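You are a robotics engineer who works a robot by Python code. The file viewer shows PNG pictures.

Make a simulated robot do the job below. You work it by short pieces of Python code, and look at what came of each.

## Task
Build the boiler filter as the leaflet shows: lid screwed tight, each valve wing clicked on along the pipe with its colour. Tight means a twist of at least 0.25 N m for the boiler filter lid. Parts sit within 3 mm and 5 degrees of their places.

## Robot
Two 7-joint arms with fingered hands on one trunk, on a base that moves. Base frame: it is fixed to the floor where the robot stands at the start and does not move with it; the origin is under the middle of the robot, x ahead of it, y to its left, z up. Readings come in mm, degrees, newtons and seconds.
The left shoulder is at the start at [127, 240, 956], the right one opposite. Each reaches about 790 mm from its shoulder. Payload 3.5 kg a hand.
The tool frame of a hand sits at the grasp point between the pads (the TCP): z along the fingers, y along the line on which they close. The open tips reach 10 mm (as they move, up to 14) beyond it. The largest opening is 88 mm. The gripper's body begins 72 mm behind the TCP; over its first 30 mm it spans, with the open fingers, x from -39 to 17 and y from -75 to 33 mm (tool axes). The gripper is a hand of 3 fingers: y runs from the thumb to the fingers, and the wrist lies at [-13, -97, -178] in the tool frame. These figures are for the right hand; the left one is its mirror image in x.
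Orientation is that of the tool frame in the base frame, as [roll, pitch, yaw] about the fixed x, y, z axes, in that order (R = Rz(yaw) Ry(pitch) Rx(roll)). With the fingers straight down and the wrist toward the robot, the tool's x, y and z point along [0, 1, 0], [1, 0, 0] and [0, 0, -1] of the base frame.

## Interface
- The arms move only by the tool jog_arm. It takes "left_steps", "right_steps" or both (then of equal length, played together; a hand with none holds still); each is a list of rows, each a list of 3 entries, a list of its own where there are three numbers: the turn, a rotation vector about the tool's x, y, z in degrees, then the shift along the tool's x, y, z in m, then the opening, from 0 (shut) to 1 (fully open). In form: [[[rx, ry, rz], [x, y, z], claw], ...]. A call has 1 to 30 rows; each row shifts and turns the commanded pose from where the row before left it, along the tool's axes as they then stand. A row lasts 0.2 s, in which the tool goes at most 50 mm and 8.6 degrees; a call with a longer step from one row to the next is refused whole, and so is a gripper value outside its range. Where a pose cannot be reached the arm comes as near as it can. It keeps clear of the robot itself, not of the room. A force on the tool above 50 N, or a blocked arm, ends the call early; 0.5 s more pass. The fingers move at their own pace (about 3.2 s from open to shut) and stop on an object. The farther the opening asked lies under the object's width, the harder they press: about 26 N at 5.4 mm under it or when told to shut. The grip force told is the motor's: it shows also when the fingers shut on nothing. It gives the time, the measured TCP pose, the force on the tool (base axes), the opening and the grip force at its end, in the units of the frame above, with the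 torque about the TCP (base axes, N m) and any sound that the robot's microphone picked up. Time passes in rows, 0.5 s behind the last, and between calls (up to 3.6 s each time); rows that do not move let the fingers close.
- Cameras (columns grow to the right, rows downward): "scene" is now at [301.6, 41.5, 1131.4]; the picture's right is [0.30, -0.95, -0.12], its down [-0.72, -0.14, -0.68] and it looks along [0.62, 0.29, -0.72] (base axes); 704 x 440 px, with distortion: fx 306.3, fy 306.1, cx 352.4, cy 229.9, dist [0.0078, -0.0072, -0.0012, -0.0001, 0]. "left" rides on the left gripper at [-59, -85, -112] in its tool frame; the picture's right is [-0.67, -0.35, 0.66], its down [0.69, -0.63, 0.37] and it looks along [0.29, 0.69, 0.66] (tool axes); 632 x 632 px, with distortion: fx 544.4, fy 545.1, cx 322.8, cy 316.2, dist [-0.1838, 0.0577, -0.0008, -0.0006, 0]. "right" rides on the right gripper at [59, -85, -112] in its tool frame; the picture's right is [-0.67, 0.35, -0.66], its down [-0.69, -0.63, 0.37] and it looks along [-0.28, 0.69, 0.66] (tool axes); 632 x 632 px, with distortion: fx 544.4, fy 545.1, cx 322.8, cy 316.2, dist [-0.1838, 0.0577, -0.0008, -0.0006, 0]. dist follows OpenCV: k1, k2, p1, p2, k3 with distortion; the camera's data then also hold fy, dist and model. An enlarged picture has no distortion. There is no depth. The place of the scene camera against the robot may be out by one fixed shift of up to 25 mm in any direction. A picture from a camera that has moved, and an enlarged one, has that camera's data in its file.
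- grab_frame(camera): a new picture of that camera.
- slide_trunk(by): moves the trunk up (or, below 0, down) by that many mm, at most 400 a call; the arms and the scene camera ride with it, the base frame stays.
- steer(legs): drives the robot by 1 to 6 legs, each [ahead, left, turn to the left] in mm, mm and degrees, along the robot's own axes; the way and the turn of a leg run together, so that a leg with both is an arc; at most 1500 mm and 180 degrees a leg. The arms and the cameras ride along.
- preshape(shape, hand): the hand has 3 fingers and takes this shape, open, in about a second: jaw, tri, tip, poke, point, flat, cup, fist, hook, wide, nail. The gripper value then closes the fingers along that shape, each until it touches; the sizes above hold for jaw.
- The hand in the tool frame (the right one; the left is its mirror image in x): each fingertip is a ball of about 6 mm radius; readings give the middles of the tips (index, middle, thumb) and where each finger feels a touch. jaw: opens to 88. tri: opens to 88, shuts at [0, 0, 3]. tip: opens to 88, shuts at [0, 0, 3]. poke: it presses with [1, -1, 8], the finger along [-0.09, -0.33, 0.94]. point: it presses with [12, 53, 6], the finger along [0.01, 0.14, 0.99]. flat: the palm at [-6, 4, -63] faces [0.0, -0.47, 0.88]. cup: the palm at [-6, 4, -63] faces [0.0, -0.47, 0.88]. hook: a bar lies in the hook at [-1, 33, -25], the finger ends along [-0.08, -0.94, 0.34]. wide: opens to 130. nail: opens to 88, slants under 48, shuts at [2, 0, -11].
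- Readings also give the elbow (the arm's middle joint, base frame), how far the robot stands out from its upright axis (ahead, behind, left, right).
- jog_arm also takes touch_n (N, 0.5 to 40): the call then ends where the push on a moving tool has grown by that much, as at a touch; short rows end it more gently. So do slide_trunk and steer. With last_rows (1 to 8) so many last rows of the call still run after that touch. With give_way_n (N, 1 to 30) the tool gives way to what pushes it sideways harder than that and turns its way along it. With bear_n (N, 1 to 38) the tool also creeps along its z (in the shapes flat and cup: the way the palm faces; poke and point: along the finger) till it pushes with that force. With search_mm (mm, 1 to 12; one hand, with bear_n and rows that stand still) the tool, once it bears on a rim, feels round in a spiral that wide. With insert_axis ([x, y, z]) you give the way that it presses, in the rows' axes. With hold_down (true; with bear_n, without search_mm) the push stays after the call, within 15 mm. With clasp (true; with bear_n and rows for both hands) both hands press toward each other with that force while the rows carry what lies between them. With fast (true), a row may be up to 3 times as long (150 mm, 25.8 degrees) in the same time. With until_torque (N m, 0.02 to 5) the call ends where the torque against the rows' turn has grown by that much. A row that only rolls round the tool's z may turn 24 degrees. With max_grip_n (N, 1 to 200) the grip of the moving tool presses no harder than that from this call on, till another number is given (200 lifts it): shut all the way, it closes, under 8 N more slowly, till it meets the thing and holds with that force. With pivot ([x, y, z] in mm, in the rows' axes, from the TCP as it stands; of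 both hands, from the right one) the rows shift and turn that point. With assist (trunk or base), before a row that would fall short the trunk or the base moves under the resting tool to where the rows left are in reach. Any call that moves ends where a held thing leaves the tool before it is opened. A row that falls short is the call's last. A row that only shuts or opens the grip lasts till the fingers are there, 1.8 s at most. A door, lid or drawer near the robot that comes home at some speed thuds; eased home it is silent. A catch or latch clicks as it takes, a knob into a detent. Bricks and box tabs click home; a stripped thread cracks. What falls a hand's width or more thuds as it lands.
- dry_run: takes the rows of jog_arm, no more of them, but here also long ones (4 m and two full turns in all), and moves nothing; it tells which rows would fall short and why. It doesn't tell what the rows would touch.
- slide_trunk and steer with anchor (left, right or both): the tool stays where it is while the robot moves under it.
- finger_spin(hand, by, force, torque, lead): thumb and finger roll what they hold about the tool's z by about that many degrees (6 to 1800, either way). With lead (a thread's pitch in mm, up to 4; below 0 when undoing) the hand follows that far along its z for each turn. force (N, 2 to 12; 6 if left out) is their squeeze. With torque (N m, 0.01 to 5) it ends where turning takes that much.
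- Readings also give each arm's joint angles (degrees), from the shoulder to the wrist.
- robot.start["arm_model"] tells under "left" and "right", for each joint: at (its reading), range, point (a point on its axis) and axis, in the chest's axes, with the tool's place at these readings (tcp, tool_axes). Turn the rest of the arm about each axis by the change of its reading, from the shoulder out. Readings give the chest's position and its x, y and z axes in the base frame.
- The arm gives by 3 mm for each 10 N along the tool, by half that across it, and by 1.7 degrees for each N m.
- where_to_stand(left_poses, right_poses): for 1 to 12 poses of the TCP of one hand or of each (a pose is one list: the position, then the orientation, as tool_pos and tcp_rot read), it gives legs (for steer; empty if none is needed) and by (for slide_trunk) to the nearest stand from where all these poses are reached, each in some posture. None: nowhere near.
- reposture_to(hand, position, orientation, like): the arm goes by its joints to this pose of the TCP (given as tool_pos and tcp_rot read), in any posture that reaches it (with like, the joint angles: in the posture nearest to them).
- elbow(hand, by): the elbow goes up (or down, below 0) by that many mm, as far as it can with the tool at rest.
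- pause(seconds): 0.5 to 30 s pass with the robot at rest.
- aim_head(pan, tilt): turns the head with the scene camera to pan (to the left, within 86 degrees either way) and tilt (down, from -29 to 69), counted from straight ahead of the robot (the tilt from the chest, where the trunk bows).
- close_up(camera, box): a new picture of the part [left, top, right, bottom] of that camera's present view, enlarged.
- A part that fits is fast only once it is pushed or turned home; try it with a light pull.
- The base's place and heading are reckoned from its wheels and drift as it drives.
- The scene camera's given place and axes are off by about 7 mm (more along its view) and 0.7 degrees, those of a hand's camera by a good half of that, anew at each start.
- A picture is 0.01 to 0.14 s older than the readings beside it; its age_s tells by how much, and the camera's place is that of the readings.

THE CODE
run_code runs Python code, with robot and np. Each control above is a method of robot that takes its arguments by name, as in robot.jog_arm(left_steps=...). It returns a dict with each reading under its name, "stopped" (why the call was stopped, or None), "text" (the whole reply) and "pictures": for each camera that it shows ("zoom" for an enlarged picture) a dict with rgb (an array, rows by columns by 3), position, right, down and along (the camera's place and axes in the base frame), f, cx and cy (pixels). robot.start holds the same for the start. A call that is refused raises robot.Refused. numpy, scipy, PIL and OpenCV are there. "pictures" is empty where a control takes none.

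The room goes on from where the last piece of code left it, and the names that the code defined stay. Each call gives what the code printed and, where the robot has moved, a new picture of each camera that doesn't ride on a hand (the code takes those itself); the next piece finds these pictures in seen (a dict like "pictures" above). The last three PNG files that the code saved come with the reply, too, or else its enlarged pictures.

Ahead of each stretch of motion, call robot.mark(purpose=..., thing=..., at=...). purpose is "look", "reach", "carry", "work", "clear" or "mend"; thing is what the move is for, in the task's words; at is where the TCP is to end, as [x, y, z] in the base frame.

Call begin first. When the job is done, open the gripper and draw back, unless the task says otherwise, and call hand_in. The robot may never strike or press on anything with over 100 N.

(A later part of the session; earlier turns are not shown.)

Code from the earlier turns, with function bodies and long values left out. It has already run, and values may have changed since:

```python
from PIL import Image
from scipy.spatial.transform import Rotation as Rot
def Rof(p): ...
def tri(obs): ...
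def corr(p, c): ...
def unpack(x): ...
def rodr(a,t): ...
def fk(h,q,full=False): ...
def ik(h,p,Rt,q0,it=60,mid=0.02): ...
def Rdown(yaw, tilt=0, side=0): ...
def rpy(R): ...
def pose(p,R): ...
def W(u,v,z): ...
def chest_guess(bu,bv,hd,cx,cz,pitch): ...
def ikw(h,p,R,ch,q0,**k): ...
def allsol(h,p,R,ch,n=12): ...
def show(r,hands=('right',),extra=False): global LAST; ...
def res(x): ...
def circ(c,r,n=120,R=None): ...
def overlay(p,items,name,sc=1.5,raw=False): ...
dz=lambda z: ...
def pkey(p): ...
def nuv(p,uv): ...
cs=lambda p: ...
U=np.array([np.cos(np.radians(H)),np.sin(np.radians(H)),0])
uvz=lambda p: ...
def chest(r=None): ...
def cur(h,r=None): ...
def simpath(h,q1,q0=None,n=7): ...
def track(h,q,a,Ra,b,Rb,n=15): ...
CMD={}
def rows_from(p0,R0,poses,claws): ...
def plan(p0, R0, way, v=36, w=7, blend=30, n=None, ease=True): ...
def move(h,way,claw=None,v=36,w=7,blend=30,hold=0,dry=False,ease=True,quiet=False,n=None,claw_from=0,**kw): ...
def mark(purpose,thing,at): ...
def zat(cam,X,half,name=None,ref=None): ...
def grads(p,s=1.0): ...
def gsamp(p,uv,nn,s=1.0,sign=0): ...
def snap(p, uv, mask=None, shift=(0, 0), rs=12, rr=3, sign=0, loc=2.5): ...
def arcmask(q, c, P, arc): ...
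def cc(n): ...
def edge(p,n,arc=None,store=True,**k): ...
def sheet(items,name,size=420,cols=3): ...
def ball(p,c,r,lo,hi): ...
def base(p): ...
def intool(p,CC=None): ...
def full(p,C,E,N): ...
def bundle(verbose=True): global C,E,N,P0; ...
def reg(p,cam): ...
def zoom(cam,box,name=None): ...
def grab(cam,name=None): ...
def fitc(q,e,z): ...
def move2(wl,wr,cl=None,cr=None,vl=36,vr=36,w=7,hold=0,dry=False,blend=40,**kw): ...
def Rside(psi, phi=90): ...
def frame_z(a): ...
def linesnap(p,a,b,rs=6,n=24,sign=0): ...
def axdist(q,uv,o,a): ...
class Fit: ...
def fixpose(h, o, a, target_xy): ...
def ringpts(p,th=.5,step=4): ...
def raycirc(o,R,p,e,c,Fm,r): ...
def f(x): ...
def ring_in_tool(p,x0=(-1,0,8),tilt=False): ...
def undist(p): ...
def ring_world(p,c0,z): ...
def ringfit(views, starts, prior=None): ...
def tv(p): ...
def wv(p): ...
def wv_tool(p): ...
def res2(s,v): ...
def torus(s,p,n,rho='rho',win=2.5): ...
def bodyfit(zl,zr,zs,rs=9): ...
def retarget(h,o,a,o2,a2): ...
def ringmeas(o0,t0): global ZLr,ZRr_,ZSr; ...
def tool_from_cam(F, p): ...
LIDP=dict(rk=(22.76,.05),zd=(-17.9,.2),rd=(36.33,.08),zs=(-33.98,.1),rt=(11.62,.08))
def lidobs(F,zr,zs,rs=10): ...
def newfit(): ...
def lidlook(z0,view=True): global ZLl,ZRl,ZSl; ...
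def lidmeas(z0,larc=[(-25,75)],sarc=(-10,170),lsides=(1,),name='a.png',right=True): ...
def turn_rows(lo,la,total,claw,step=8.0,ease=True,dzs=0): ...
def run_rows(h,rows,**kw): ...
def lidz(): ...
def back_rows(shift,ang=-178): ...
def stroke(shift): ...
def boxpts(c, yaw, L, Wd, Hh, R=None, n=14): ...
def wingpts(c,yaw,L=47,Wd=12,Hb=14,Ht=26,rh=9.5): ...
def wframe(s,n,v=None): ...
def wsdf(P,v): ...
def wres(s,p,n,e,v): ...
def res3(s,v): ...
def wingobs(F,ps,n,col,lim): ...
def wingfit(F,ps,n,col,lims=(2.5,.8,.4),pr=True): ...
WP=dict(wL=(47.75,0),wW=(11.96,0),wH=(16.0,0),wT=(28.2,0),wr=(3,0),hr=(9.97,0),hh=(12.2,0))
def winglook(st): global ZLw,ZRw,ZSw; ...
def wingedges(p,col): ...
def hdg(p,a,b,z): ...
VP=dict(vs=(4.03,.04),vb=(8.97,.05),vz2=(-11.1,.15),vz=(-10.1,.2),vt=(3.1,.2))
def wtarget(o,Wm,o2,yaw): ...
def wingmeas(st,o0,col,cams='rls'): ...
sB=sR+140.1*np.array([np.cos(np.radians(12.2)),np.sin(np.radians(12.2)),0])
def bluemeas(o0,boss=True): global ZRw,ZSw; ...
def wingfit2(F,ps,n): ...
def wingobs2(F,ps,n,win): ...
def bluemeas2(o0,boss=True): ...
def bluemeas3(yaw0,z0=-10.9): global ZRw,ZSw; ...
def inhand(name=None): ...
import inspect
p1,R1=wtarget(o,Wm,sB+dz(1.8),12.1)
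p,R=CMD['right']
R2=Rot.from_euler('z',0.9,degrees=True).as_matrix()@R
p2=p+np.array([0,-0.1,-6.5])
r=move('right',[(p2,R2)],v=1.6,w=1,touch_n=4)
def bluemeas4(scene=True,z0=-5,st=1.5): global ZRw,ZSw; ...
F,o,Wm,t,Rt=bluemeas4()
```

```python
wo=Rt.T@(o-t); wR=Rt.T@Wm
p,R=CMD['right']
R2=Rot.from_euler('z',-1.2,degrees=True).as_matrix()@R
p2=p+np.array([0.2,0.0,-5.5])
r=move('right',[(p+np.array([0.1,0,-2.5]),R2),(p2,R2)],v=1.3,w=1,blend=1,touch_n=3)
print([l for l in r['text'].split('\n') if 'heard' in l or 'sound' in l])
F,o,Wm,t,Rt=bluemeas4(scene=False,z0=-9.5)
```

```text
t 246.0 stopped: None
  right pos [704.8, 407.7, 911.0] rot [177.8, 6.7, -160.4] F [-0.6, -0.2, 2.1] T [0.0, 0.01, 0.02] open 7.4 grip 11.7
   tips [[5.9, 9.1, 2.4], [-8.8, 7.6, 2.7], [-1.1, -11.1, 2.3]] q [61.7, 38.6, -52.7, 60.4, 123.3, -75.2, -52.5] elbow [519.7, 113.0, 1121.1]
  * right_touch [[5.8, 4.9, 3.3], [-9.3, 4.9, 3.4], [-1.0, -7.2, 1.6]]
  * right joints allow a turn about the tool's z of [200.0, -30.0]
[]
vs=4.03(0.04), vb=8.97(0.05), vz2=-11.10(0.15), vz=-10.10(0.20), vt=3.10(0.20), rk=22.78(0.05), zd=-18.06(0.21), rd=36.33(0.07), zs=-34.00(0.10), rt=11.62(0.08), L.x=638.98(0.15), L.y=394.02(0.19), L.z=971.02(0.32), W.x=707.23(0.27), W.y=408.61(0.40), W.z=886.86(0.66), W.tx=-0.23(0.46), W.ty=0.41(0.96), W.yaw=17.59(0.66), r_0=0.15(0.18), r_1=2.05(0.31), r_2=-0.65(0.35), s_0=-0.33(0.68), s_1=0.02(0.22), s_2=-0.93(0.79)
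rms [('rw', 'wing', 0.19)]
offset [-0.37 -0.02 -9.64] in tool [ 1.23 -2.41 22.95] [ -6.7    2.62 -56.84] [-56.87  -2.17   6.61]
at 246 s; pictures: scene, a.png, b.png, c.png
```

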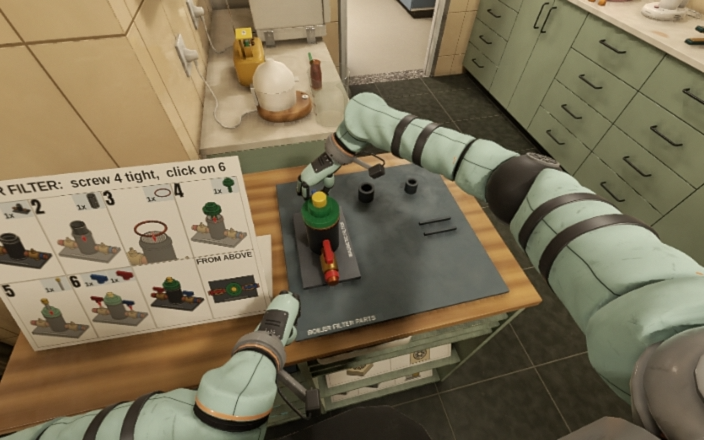

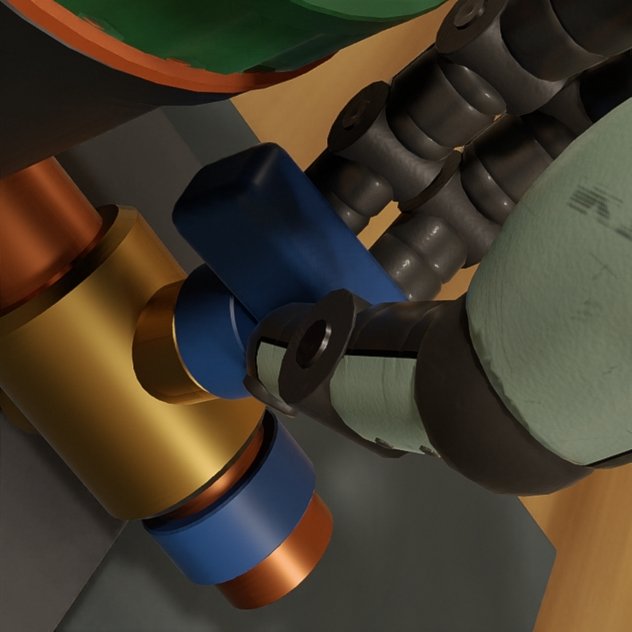

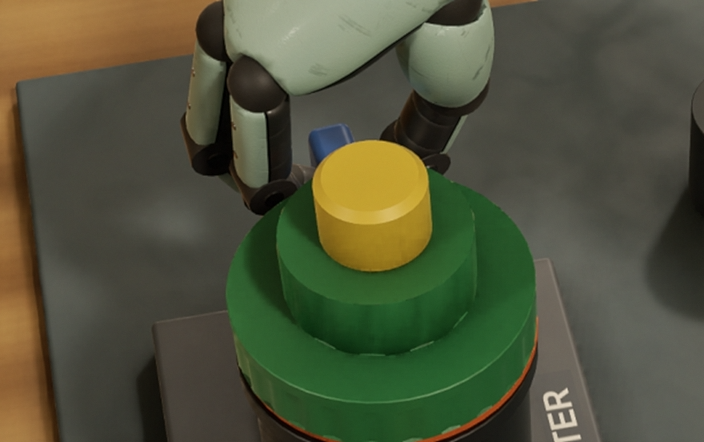

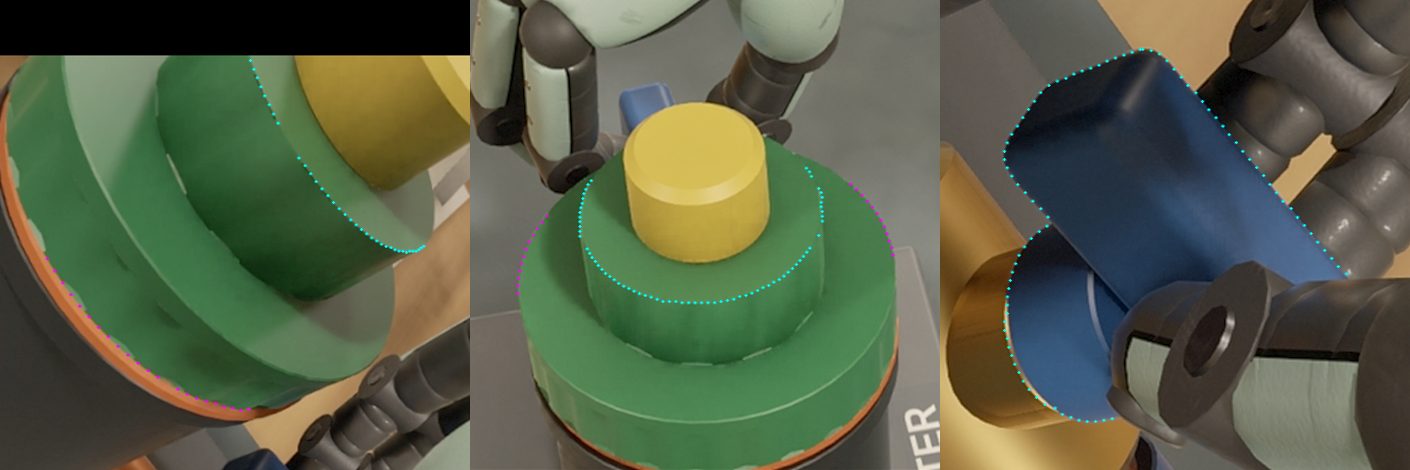

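```python
wo=Rt.T@(o-t); wR=Rt.T@Wm
def about_stem(a,dzz=0):
    p,R=CMD['right']; Q=Rot.from_euler('z',a,degrees=True).as_matrix(); c=np.r_[sB[:2],p[2]]
    return c+Q@(p-c)+dz(dzz),Q@R
p2,R2=about_stem(-5.3,0)
r=move('right',[(p2,R2)],v=1.3,w=1.5,touch_n=6)
print([l for l in r['text'].split('\n') if 'heard' in l or 'sound' in l])
F,o,Wm,t,Rt=bluemeas4(scene=False,z0=-9.5)
```

```text
t 247.5 stopped: None
  right pos [704.7, 407.5, 910.6] rot [177.8, 6.6, -165.7] F [1.2, 0.0, 1.8] T [0.02, -0.03, 0.02] open 8.4 grip 12.0
   tips [[3.8, 9.4, 2.7], [-8.8, 7.6, 2.7], [-0.4, -11.0, 1.5]] q [60.8, 40.2, -53.4, 64.0, 119.7, -70.5, -47.2] elbow [519.3, 104.0, 1118.6]
  * right_touch [[3.7, 4.6, 2.8], [-8.8, 4.5, 3.9], [-0.1, -6.3, 1.9]]
  * right joints allow a turn about the tool's z of [190.0, -40.0]
[]
vs=4.03(0.04), vb=8.97(0.05), vz2=-11.10(0.15), vz=-10.10(0.20), vt=3.10(0.20), rk=22.78(0.05), zd=-18.04(0.20), rd=36.33(0.06), zs=-34.00(0.10), rt=11.62(0.08), L.x=638.96(0.14), L.y=394.03(0.19), L.z=971.04(0.33), W.x=707.47(0.26), W.y=408.53(0.39), W.z=886.78(0.64), W.tx=-0.37(0.44), W.ty=0.05(0.96), W.yaw=8.70(0.69), r_0=0.60(0.17), r_1=2.14(0.30), r_2=-0.80(0.37), s_0=-0.25(0.68), s_1=0.02(0.21), s_2=-0.98(0.80)
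rms []
offset [-0.13 -0.09 -9.71] in tool [ 0.92 -2.06 22.78] [ -6.28   2.33 -56.9 ] [-56.68  -5.79   6.02]
at 247 s; pictures: scene, a.png, b.png, c.png
```

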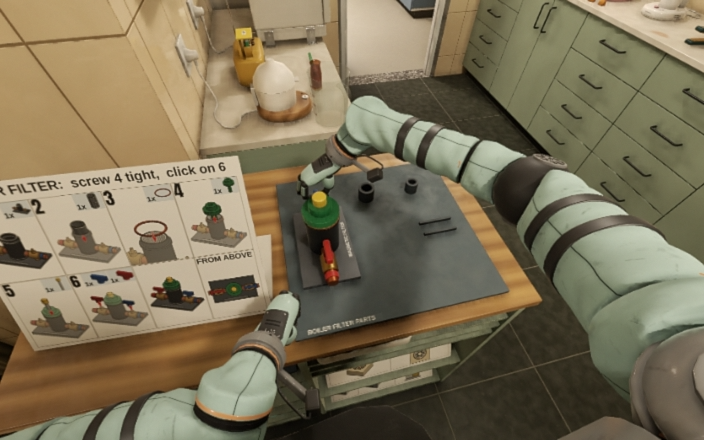

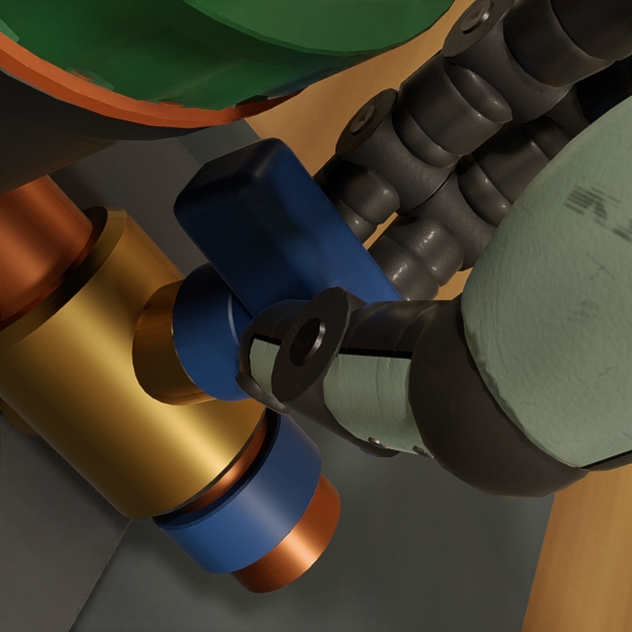

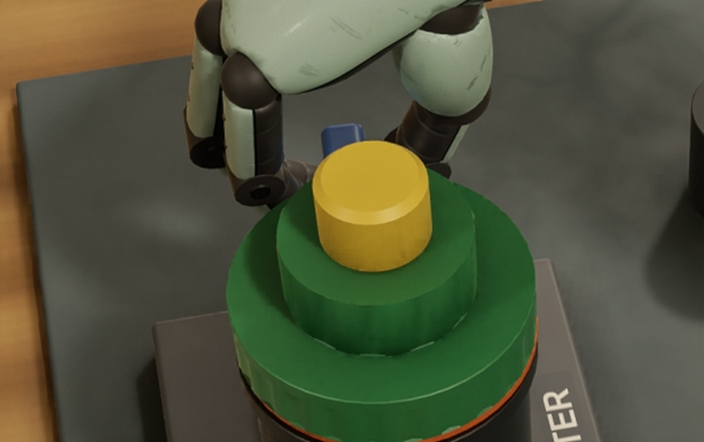

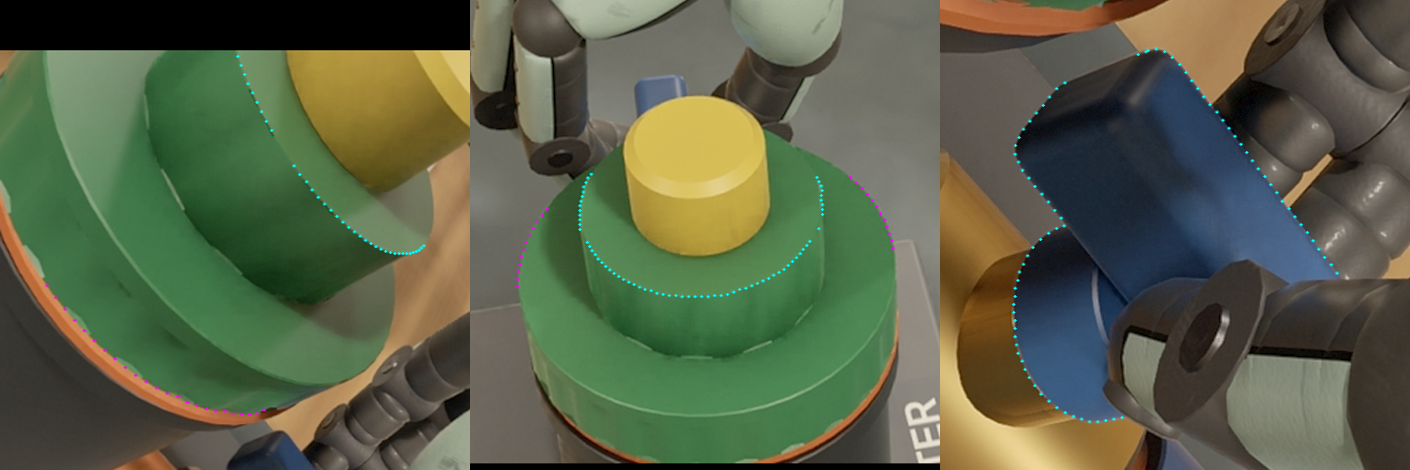

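```python
wo=Rt.T@(o-t); wR=Rt.T@Wm
p2,R2=about_stem(+3.0,-0.5)
r=move('right',[(p2,R2)],v=1.3,w=1.0,touch_n=6)
print([l for l in r['text'].split('\n') if 'heard' in l or 'sound' in l])
F,o,Wm,t,Rt=bluemeas4(scene=False,z0=-9.5)
```

```text
t 248.9 stopped: None
  right pos [705.1, 407.5, 910.7] rot [177.7, 6.9, -162.9] F [-0.7, 0.0, 2.3] T [-0.01, -0.03, 0.01] open 8.3 grip 12.3
   tips [[3.8, 9.4, 2.7], [-8.8, 7.6, 2.7], [0.5, -11.2, 2.6]] q [61.1, 39.3, -52.8, 62.2, 121.4, -72.9, -50.1] elbow [517.5, 108.1, 1120.0]
  * right_touch [[4.3, 5.9, 2.1], [-8.9, 4.7, 3.4], [0.6, -7.0, 2.6]]
  * right joints allow a turn about the tool's z of [190.0, -40.0]
[]
vs=4.03(0.04), vb=8.97(0.05), vz2=-11.10(0.15), vz=-10.10(0.20), vt=3.10(0.20), rk=22.78(0.05), zd=-18.07(0.22), rd=36.34(0.07), zs=-34.00(0.10), rt=11.62(0.08), L.x=638.98(0.15), L.y=394.00(0.20), L.z=971.01(0.31), W.x=707.32(0.25), W.y=408.69(0.37), W.z=886.81(0.56), W.tx=-0.07(0.49), W.ty=0.15(0.76), W.yaw=8.90(0.57), r_0=0.11(0.17), r_1=1.51(0.30), r_2=-0.39(0.34), s_0=-0.33(0.69), s_1=0.00(0.22), s_2=-1.01(0.80)
rms []
offset [-0.27  0.07 -9.69] in tool [ 1.48 -2.11 22.68] [ -6.84   2.38 -56.84] [-56.32  -8.37   6.43]
at 249 s; pictures: scene, a.png, b.png, c.png
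```

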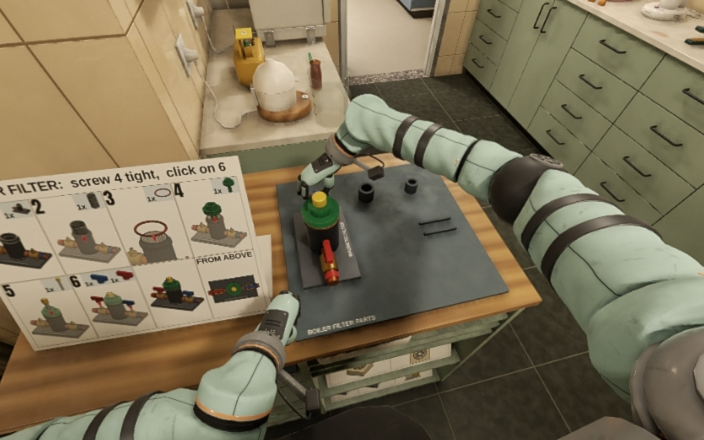

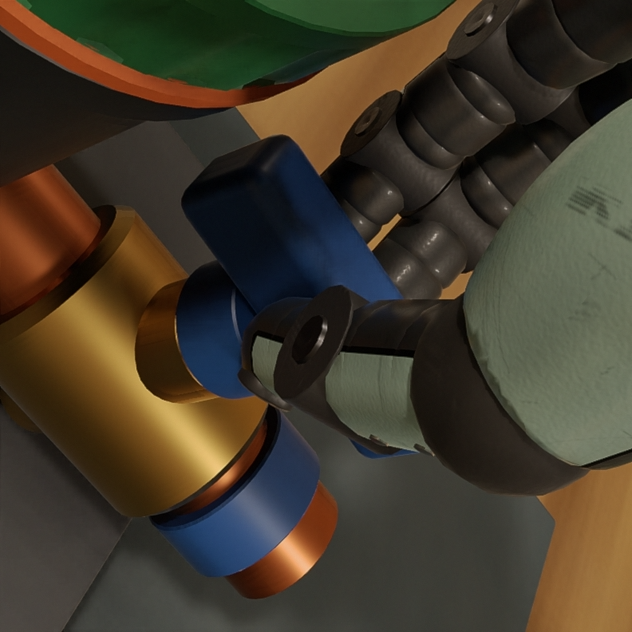

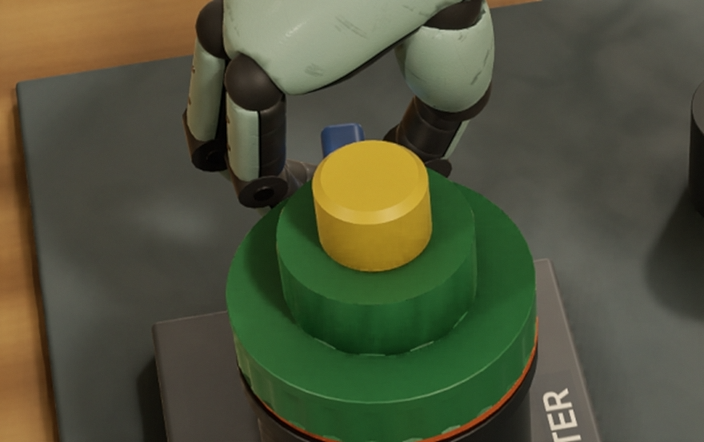

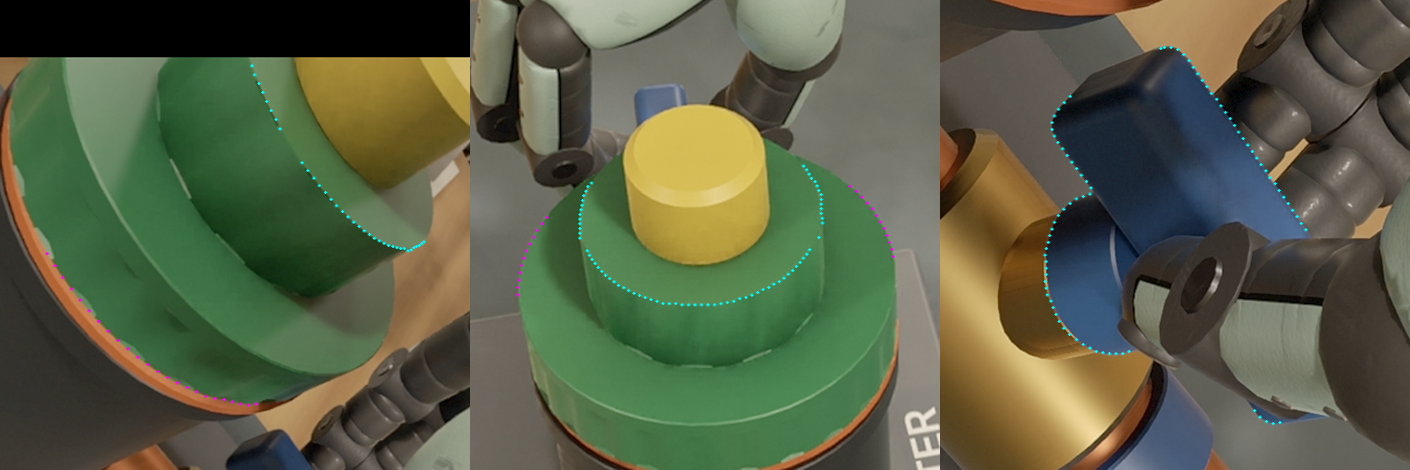

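```python
wo=Rt.T@(o-t); wR=Rt.T@Wm
p2,R2=about_stem(+2.0,-0.6)
r=move('right',[(p2,R2),(p2+dz(-5.0),R2)],v=1.4,w=1.0,blend=.3,touch_n=12)
print(r['text'][:700])
F,o,Wm,t,Rt=bluemeas4(scene=False,z0=-10.5)
```

```text
t 250.7 stopped: None
  right pos [707.1, 407.6, 908.5] rot [177.7, 7.0, -161.1] F [-0.3, -0.3, 9.5] T [0.04, -0.02, -0.06] open 9.0 grip 12.3
   tips [[4.5, 8.6, 3.6], [-10.0, 8.2, 3.3], [-0.2, -10.6, 1.4]] q [61.4, 38.2, -52.3, 59.9, 122.7, -74.7, -52.7] elbow [517.6, 113.6, 1115.7]
  * right_touch [[4.5, 6.1, 2.8], [-8.8, 4.3, 2.7], [-0.1, -6.9, 2.2]]
  * right joints allow a turn about the tool's z of [200.0, -30.0]
  * heard snap
t: 250.7
left_tool_pos: [447.8, 426.6, 902.5]
left_tcp_rot: [158.6, -0.1, 82.7]
left_force: [0.2, -0.2, -0.7]
left_wrist_torque: [-0.03, 0.03, 0.01]
left_opening: 0.0
left_grip_force: 0.0
left_shape: poke
left_fingertips: [[-1.3, -0.2, 2.6], [7.8, -2.4, -40.6], [-4.6, -1.6, -34.2]]
left_joint angles: [39.4, 26.7, -76.6, 126.6, 14.8, -97.0, 99.4]
left_elbow: [217.7, 734.4, 996.3]
right_tool_pos: [707.1, 407.6, 908.5]
right_tcp_rot: [177.7, 7.0, -161.1]
right_force: [-0.3, -0.3, 9.5]
right_wrist_torque: [0.04, -0.02, -0.06]
right_opening: 9.0
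right_grip_force: 12.3
right_shape: jaw
right_fingertips: [[4.5, 8.6, 3.6], [-10.0, 8.2, 3.3], [-0.2, -10.6, 1.4]]
right_touch: [[4.5, 6.1, 2.8], [-8.8, 
vs=4.03(0.04), vb=8.97(0.05), vz2=-11.10(0.15), vz=-10.10(0.20), vt=3.10(0.20), rk=22.77(0.04), zd=-18.11(0.23), rd=36.32(0.07), zs=-34.00(0.10), rt=11.62(0.08), L.x=638.97(0.14), L.y=394.01(0.19), L.z=971.02(0.32), W.x=707.57(0.24), W.y=408.67(0.37), W.z=885.80(0.57), W.tx=-0.23(0.49), W.ty=0.09(0.81), W.yaw=9.26(0.61), r_0=-0.21(0.17), r_1=1.54(0.30), r_2=-0.68(0.35), s_0=-0.59(0.72), s_1=-0.10(0.22), s_2=-0.90(0.83)
rms []
offset [ -0.03   0.05 -10.7 ] in tool [ 1.32 -2.06 21.61] [ -6.77   2.43 -56.84] [-56.1   -9.83   6.26]
at 251 s; pictures: scene, a.png, b.png, c.png
```

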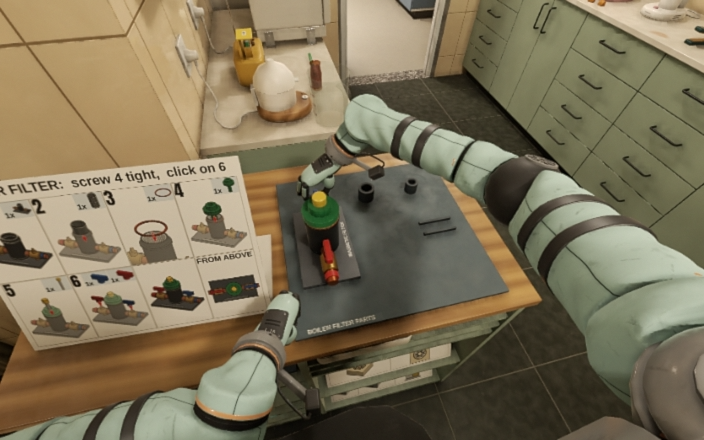

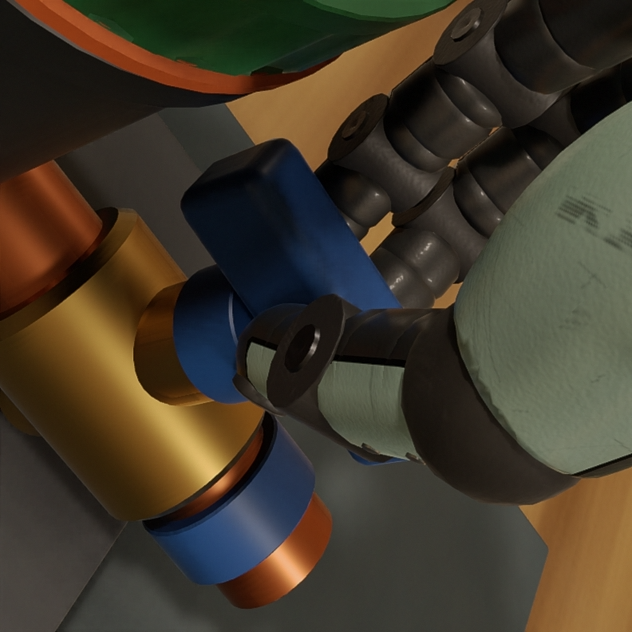

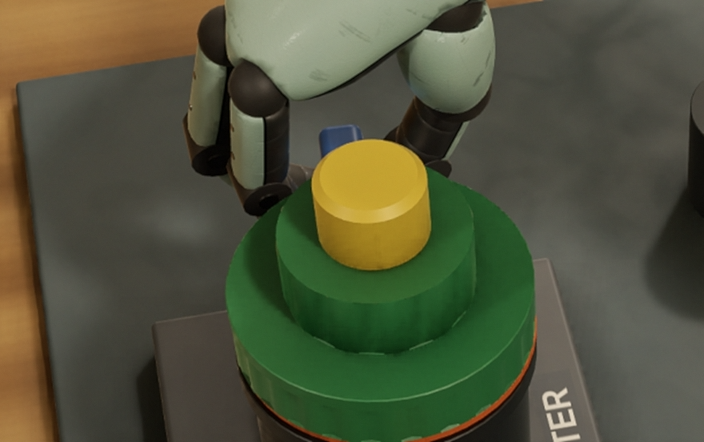

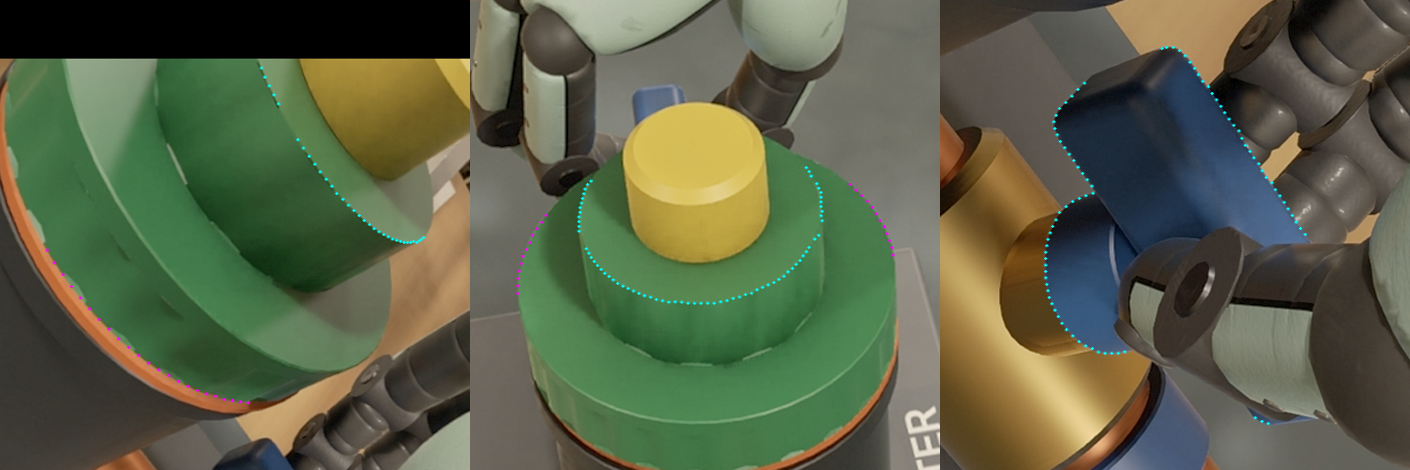

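```python
wo=Rt.T@(o-t); wR=Rt.T@Wm
p,R=CMD['right']
mark('work','blue valve wing',p+dz(6.3))
r=move('right',[(p+dz(6.3),R)],v=2,hold=2)
wo=wo+np.array([0,0,1.3])
F,o,Wm,t,Rt=bluemeas4(scene=False,z0=-10.5)
_=grab('right','b.png')
```

```text
t 252.2 stopped: None
  right pos [707.0, 407.9, 910.1] rot [177.7, 6.8, -161.1] F [-2.0, -0.4, -3.0] T [0.0, 0.0, -0.04] open 9.2 grip 12.2
   tips [[4.5, 8.6, 3.6], [-10.0, 8.2, 3.3], [-0.2, -10.6, 1.4]] q [61.5, 38.5, -52.4, 60.4, 122.7, -74.9, -52.1] elbow [525.2, 111.2, 1119.2]
  * left_mean force [-0.27, -0.14, 0.03]
  * right_mean force [-1.56, -0.28, -2.18]
  * right_touch [[5.4, 6.4, 2.8], [-8.8, 4.2, 2.8], [-0.6, -7.5, 2.4]]
  * right joints allow a turn about the tool's z of [200.0, -30.0]
vs=4.03(0.04), vb=8.97(0.05), vz2=-11.10(0.15), vz=-10.10(0.20), vt=3.10(0.20), rk=22.78(0.05), zd=-18.09(0.22), rd=36.32(0.07), zs=-34.01(0.10), rt=11.62(0.08), L.x=638.95(0.14), L.y=394.01(0.19), L.z=971.04(0.33), W.x=707.65(0.23), W.y=408.70(0.37), W.z=885.90(0.57), W.tx=-0.14(0.48), W.ty=-0.02(0.75), W.yaw=9.24(0.58), r_0=0.05(0.17), r_1=1.22(0.30), r_2=-0.81(0.36), s_0=-0.40(0.71), s_1=-0.07(0.22), s_2=-1.09(0.83)
rms [('rc', 'rd', 0.17)]
offset [  0.05   0.08 -10.6 ] in tool [ 1.75 -2.16 22.88] [ -6.66   2.28 -56.86] [-56.11  -9.82   6.18]
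at 252 s; pictures: scene, a.png, c.png, b.png
```

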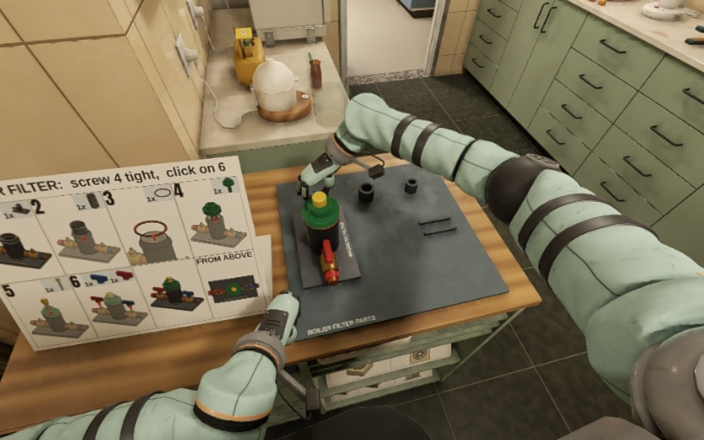

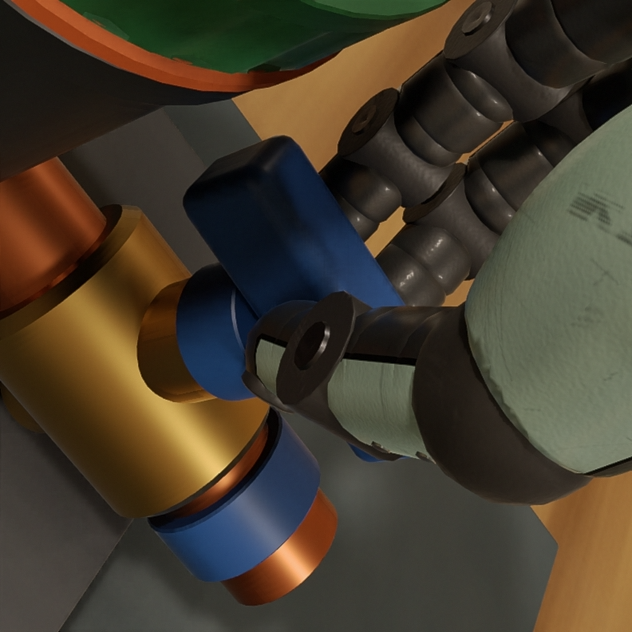

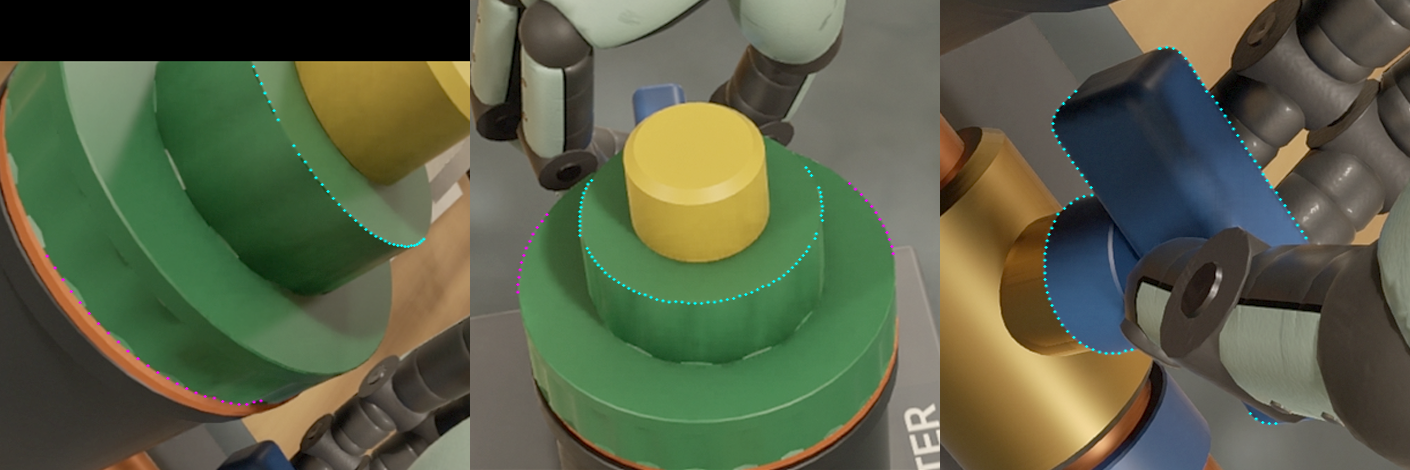

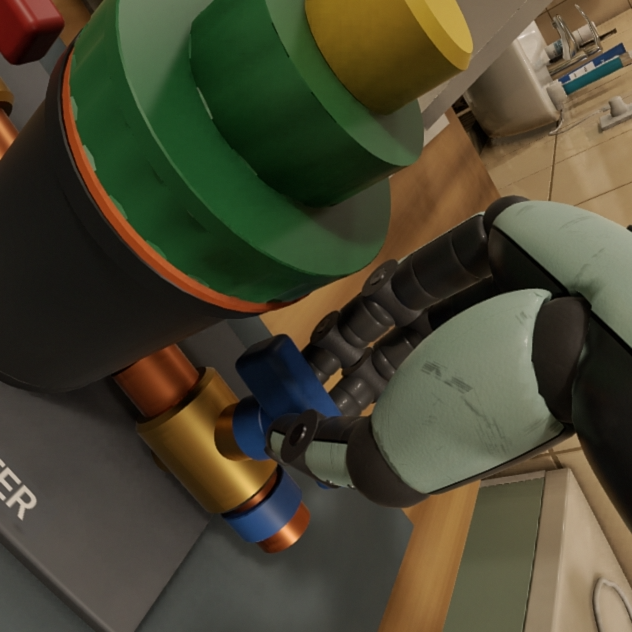

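```python
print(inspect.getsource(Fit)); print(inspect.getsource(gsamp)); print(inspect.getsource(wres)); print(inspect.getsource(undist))
Ru=undist(grab('right')); Image.fromarray(Ru['rgb']).save('b.png')
ZS=zat('scene',np.r_[639,394,900],110,'c.png')
```

```text
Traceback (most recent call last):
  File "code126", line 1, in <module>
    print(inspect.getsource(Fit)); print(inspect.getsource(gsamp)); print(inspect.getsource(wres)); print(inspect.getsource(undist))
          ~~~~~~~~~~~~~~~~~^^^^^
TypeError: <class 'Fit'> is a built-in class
at 252 s; pictures: none, as the robot has not moved
```

```python
from PIL import Image
Ru=undist(grab('right')); Image.fromarray(Ru['rgb']).save('b.png')
ZS=zat('scene',np.r_[639,394,900],110,'c.png')
```

```text
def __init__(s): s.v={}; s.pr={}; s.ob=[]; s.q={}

at 252 s; pictures: b.png, c.png
```

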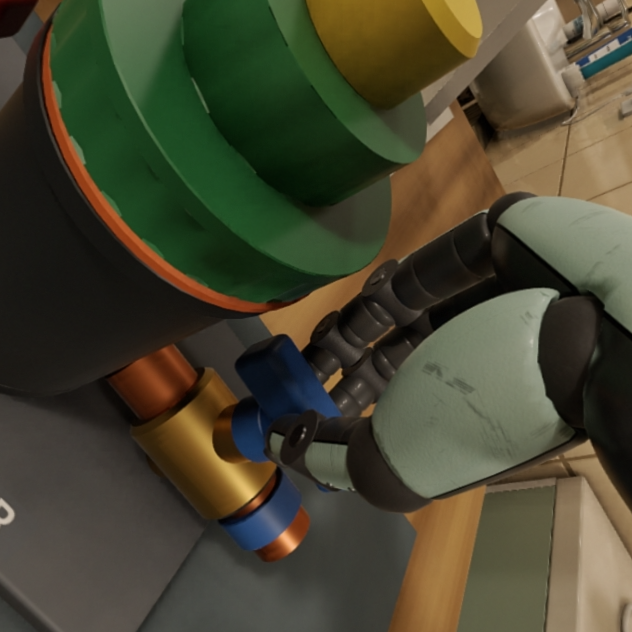

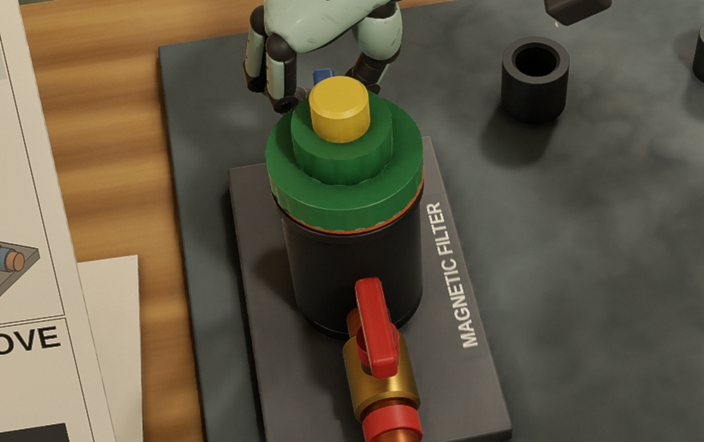

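```python
def head(p,a,b,rs=4,ret=False):
    e=linesnap(p,np.array(a,float),np.array(b,float),rs,20); c,R=F.cam(p)
    d=np.c_[(e-[p['cx'],p['cy']])/p['f'],np.ones(len(e))]@R.T; X=c+d*((835-c[2])/d[:,2])[:,None]
    u,s_,vt=np.linalg.svd(X[:,:2]-X[:,:2].mean(0)); h=np.degrees(np.arctan2(vt[0,1],vt[0,0]))%90
    print(round(h,2),'len',round(np.ptp((X[:,:2])@vt[0]),1),'rms',round(s_[1]/np.sqrt(len(e)),3),len(e)); return e
Z2=zoom('right',[0,340,292,632],'a.png')
E=[head(ZRw,(8,362),(100,492)),head(ZRw,(122,530),(50,620)),head(ZRw,(145,216),(183,270))]
E2=[head(ZS,(233,185),(263,430)),head(ZS,(434,155),(506,410))]
sheet([(ZRw,E),(ZS,E2)],'c.png',600,2)
```

```text
6.73 len 28.8 rms 0.0 20
6.97 len 19.6 rms 0.0 20
11.85 len 13.9 rms 0.0 20
12.08 len 161.5 rms 0.0 20
12.08 len 174.4 rms 0.0 20
at 252 s; pictures: a.png, c.png
```

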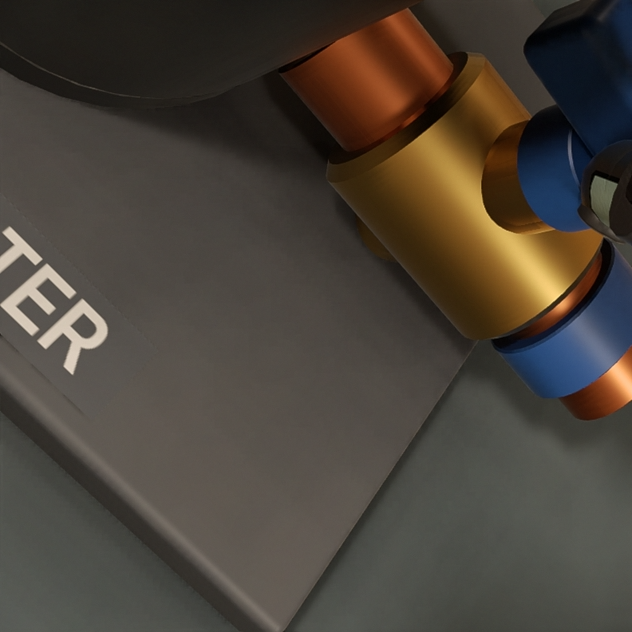

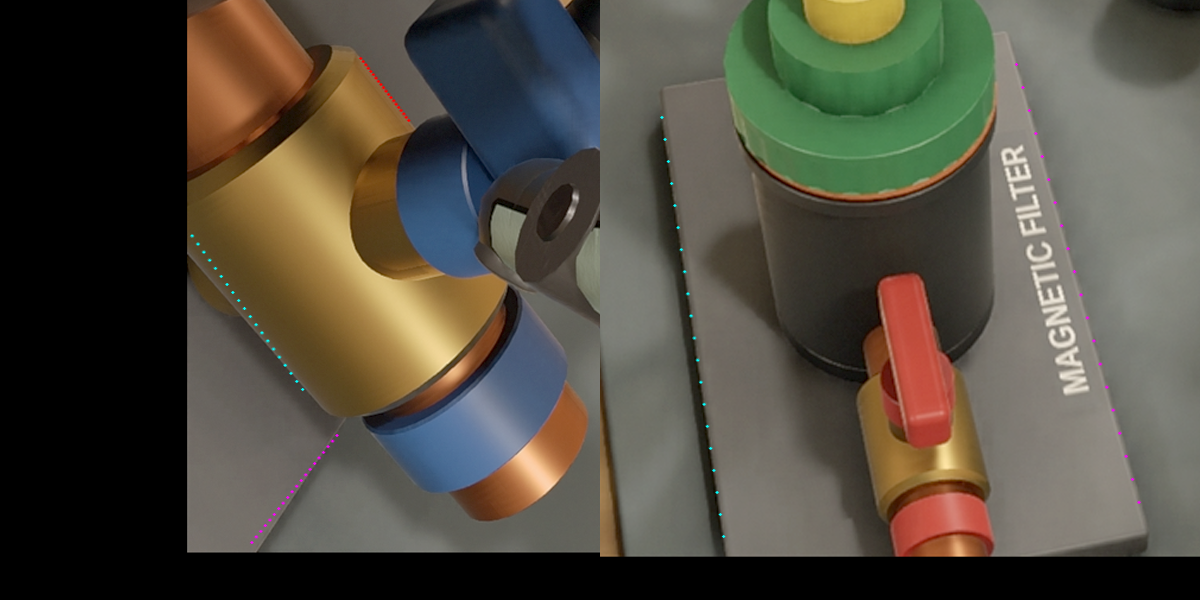

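```python
E=[head(Z2,(345,200),(455,322),5),head(Z2,(470,350),(292,618),5),head(Z2,(486,62),(522,108),5),head(Z2,(284,80),(335,138),5),head(Z2,(10,418),(235,622),8)]
sheet([(Z2,E)],'c.png',800,1)
# scene camera: the wing's far end against the pipe line
ZSw=zat('scene',sB+dz(17)+U*18,22,'b.png')
c,Rc=F.cam(ZSw)
im=Image.fromarray(ZSw['rgb']); from PIL import ImageDraw; d_=ImageDraw.Draw(im)
for y_,col in ((12.1,'lime'),(9.2,'yellow'),(7.1,'red')):
    Q=Rot.from_euler('z',y_,degrees=True).as_matrix(); P=sB+dz(-10.8)+np.array([[0,5.98,25.5],[22.8,5.98,27],[22.8,-5.98,27],[0,-5.98,25.5]])@Q.T
    d_.line([tuple(x) for x in F.pj(ZSw,P)],fill=col)
im.save('b.png')
```

```text
12.03 len 32.8 rms 0.0 20
12.1 len 51.1 rms 0.0 20
11.87 len 13.4 rms 0.0 20
12.07 len 14.4 rms 0.0 20
12.12 len 46.3 rms 0.0 20
at 252 s; pictures: c.png, b.png
```

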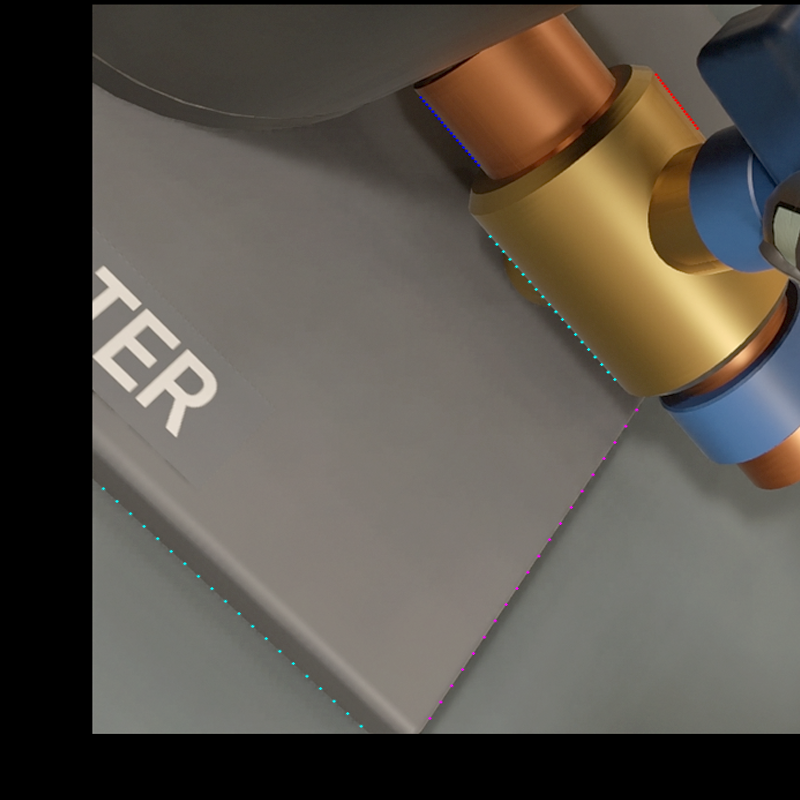

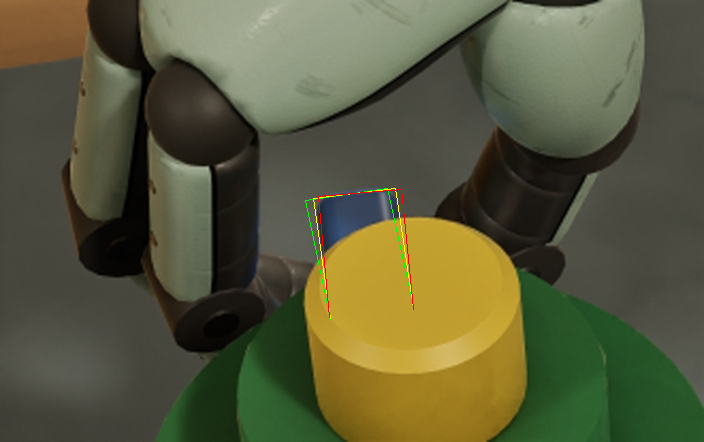

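```python
Z3=zoom('right',[215,320,355,460],'a.png')
def conv(pa,pb,uv):
    d=np.r_[(np.array(uv,float)-[pa['cx'],pa['cy']])/pa['f'],1]@Rof(pa).T@Rof(pb); return d[:2]/d[2]*pb['f']+[pb['cx'],pb['cy']]
E=[head(Z3,conv(ZRw,Z3,(300,153)),conv(ZRw,Z3,(398,297)),6),head(Z3,conv(ZRw,Z3,(188,218)),conv(ZRw,Z3,(217,261)),6)]
sheet([(Z3,E)],'c.png',700,1)
```

```text
9.63 len 44.7 rms 0.0 20
9.35 len 11.3 rms 0.0 20
at 252 s; pictures: a.png, c.png
```

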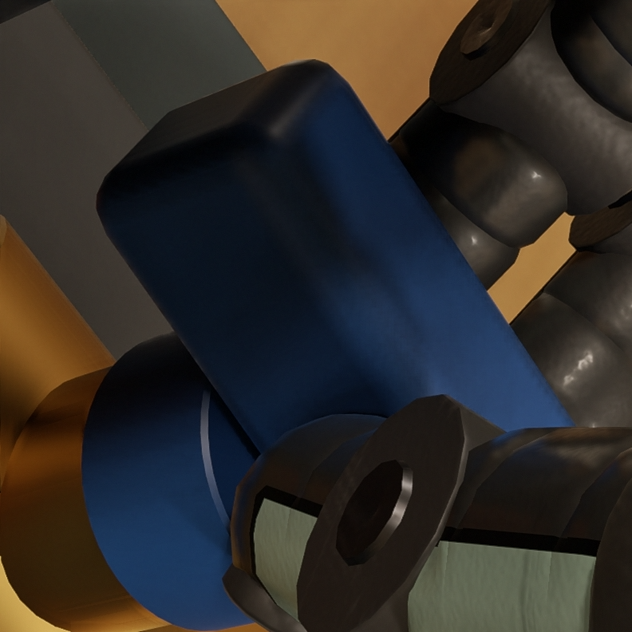

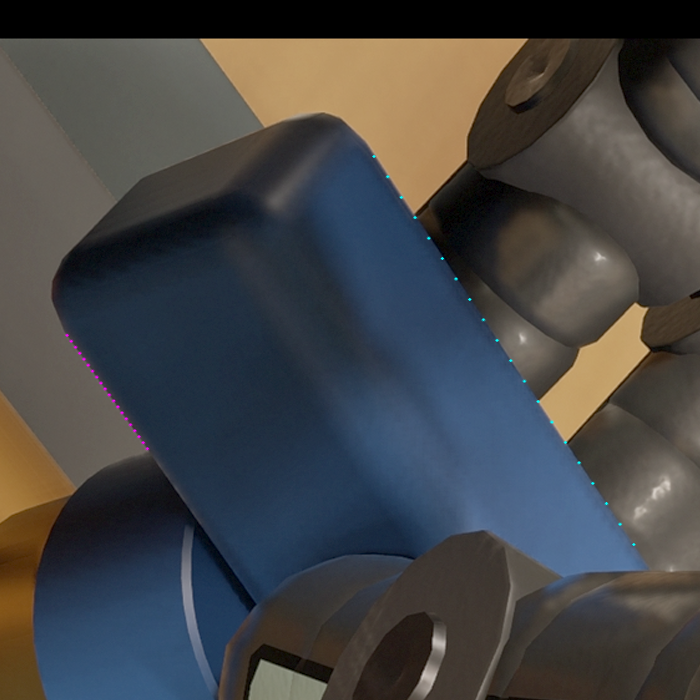

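```python
p,R=CMD['right']
pend=W(786,150,985)
mark('clear','blue valve wing',pend)
r=move('right',[(p+dz(-0.8),R)],claw=30/88,n=1,hold=3,max_grip_n=200)
ZRw=zat('right',sB+dz(8),42,'a.png')
F.cam(ZRw)
Z3=zoom('right',[215,320,355,460],'b.png')
```

```text
t 254.2 stopped: None
  right pos [705.7, 408.7, 910.6] rot [177.8, 6.8, -161.0] F [-0.1, 0.9, -0.1] T [0.01, 0.03, -0.01] open 29.6 grip 0.0
   tips [[5.2, 20.1, 2.2], [-10.3, 20.9, 3.3], [0.2, -21.7, 1.9]] q [61.4, 38.6, -52.4, 60.7, 122.6, -74.9, -52.0] elbow [525.2, 111.2, 1119.2]
  * left_mean force [-0.35, -0.27, 0.32]
  * right_mean force [-0.13, -0.09, -0.01]
  * right joints allow a turn about the tool's z of [200.0, -30.0]
at 254 s; pictures: scene, a.png, b.png
```

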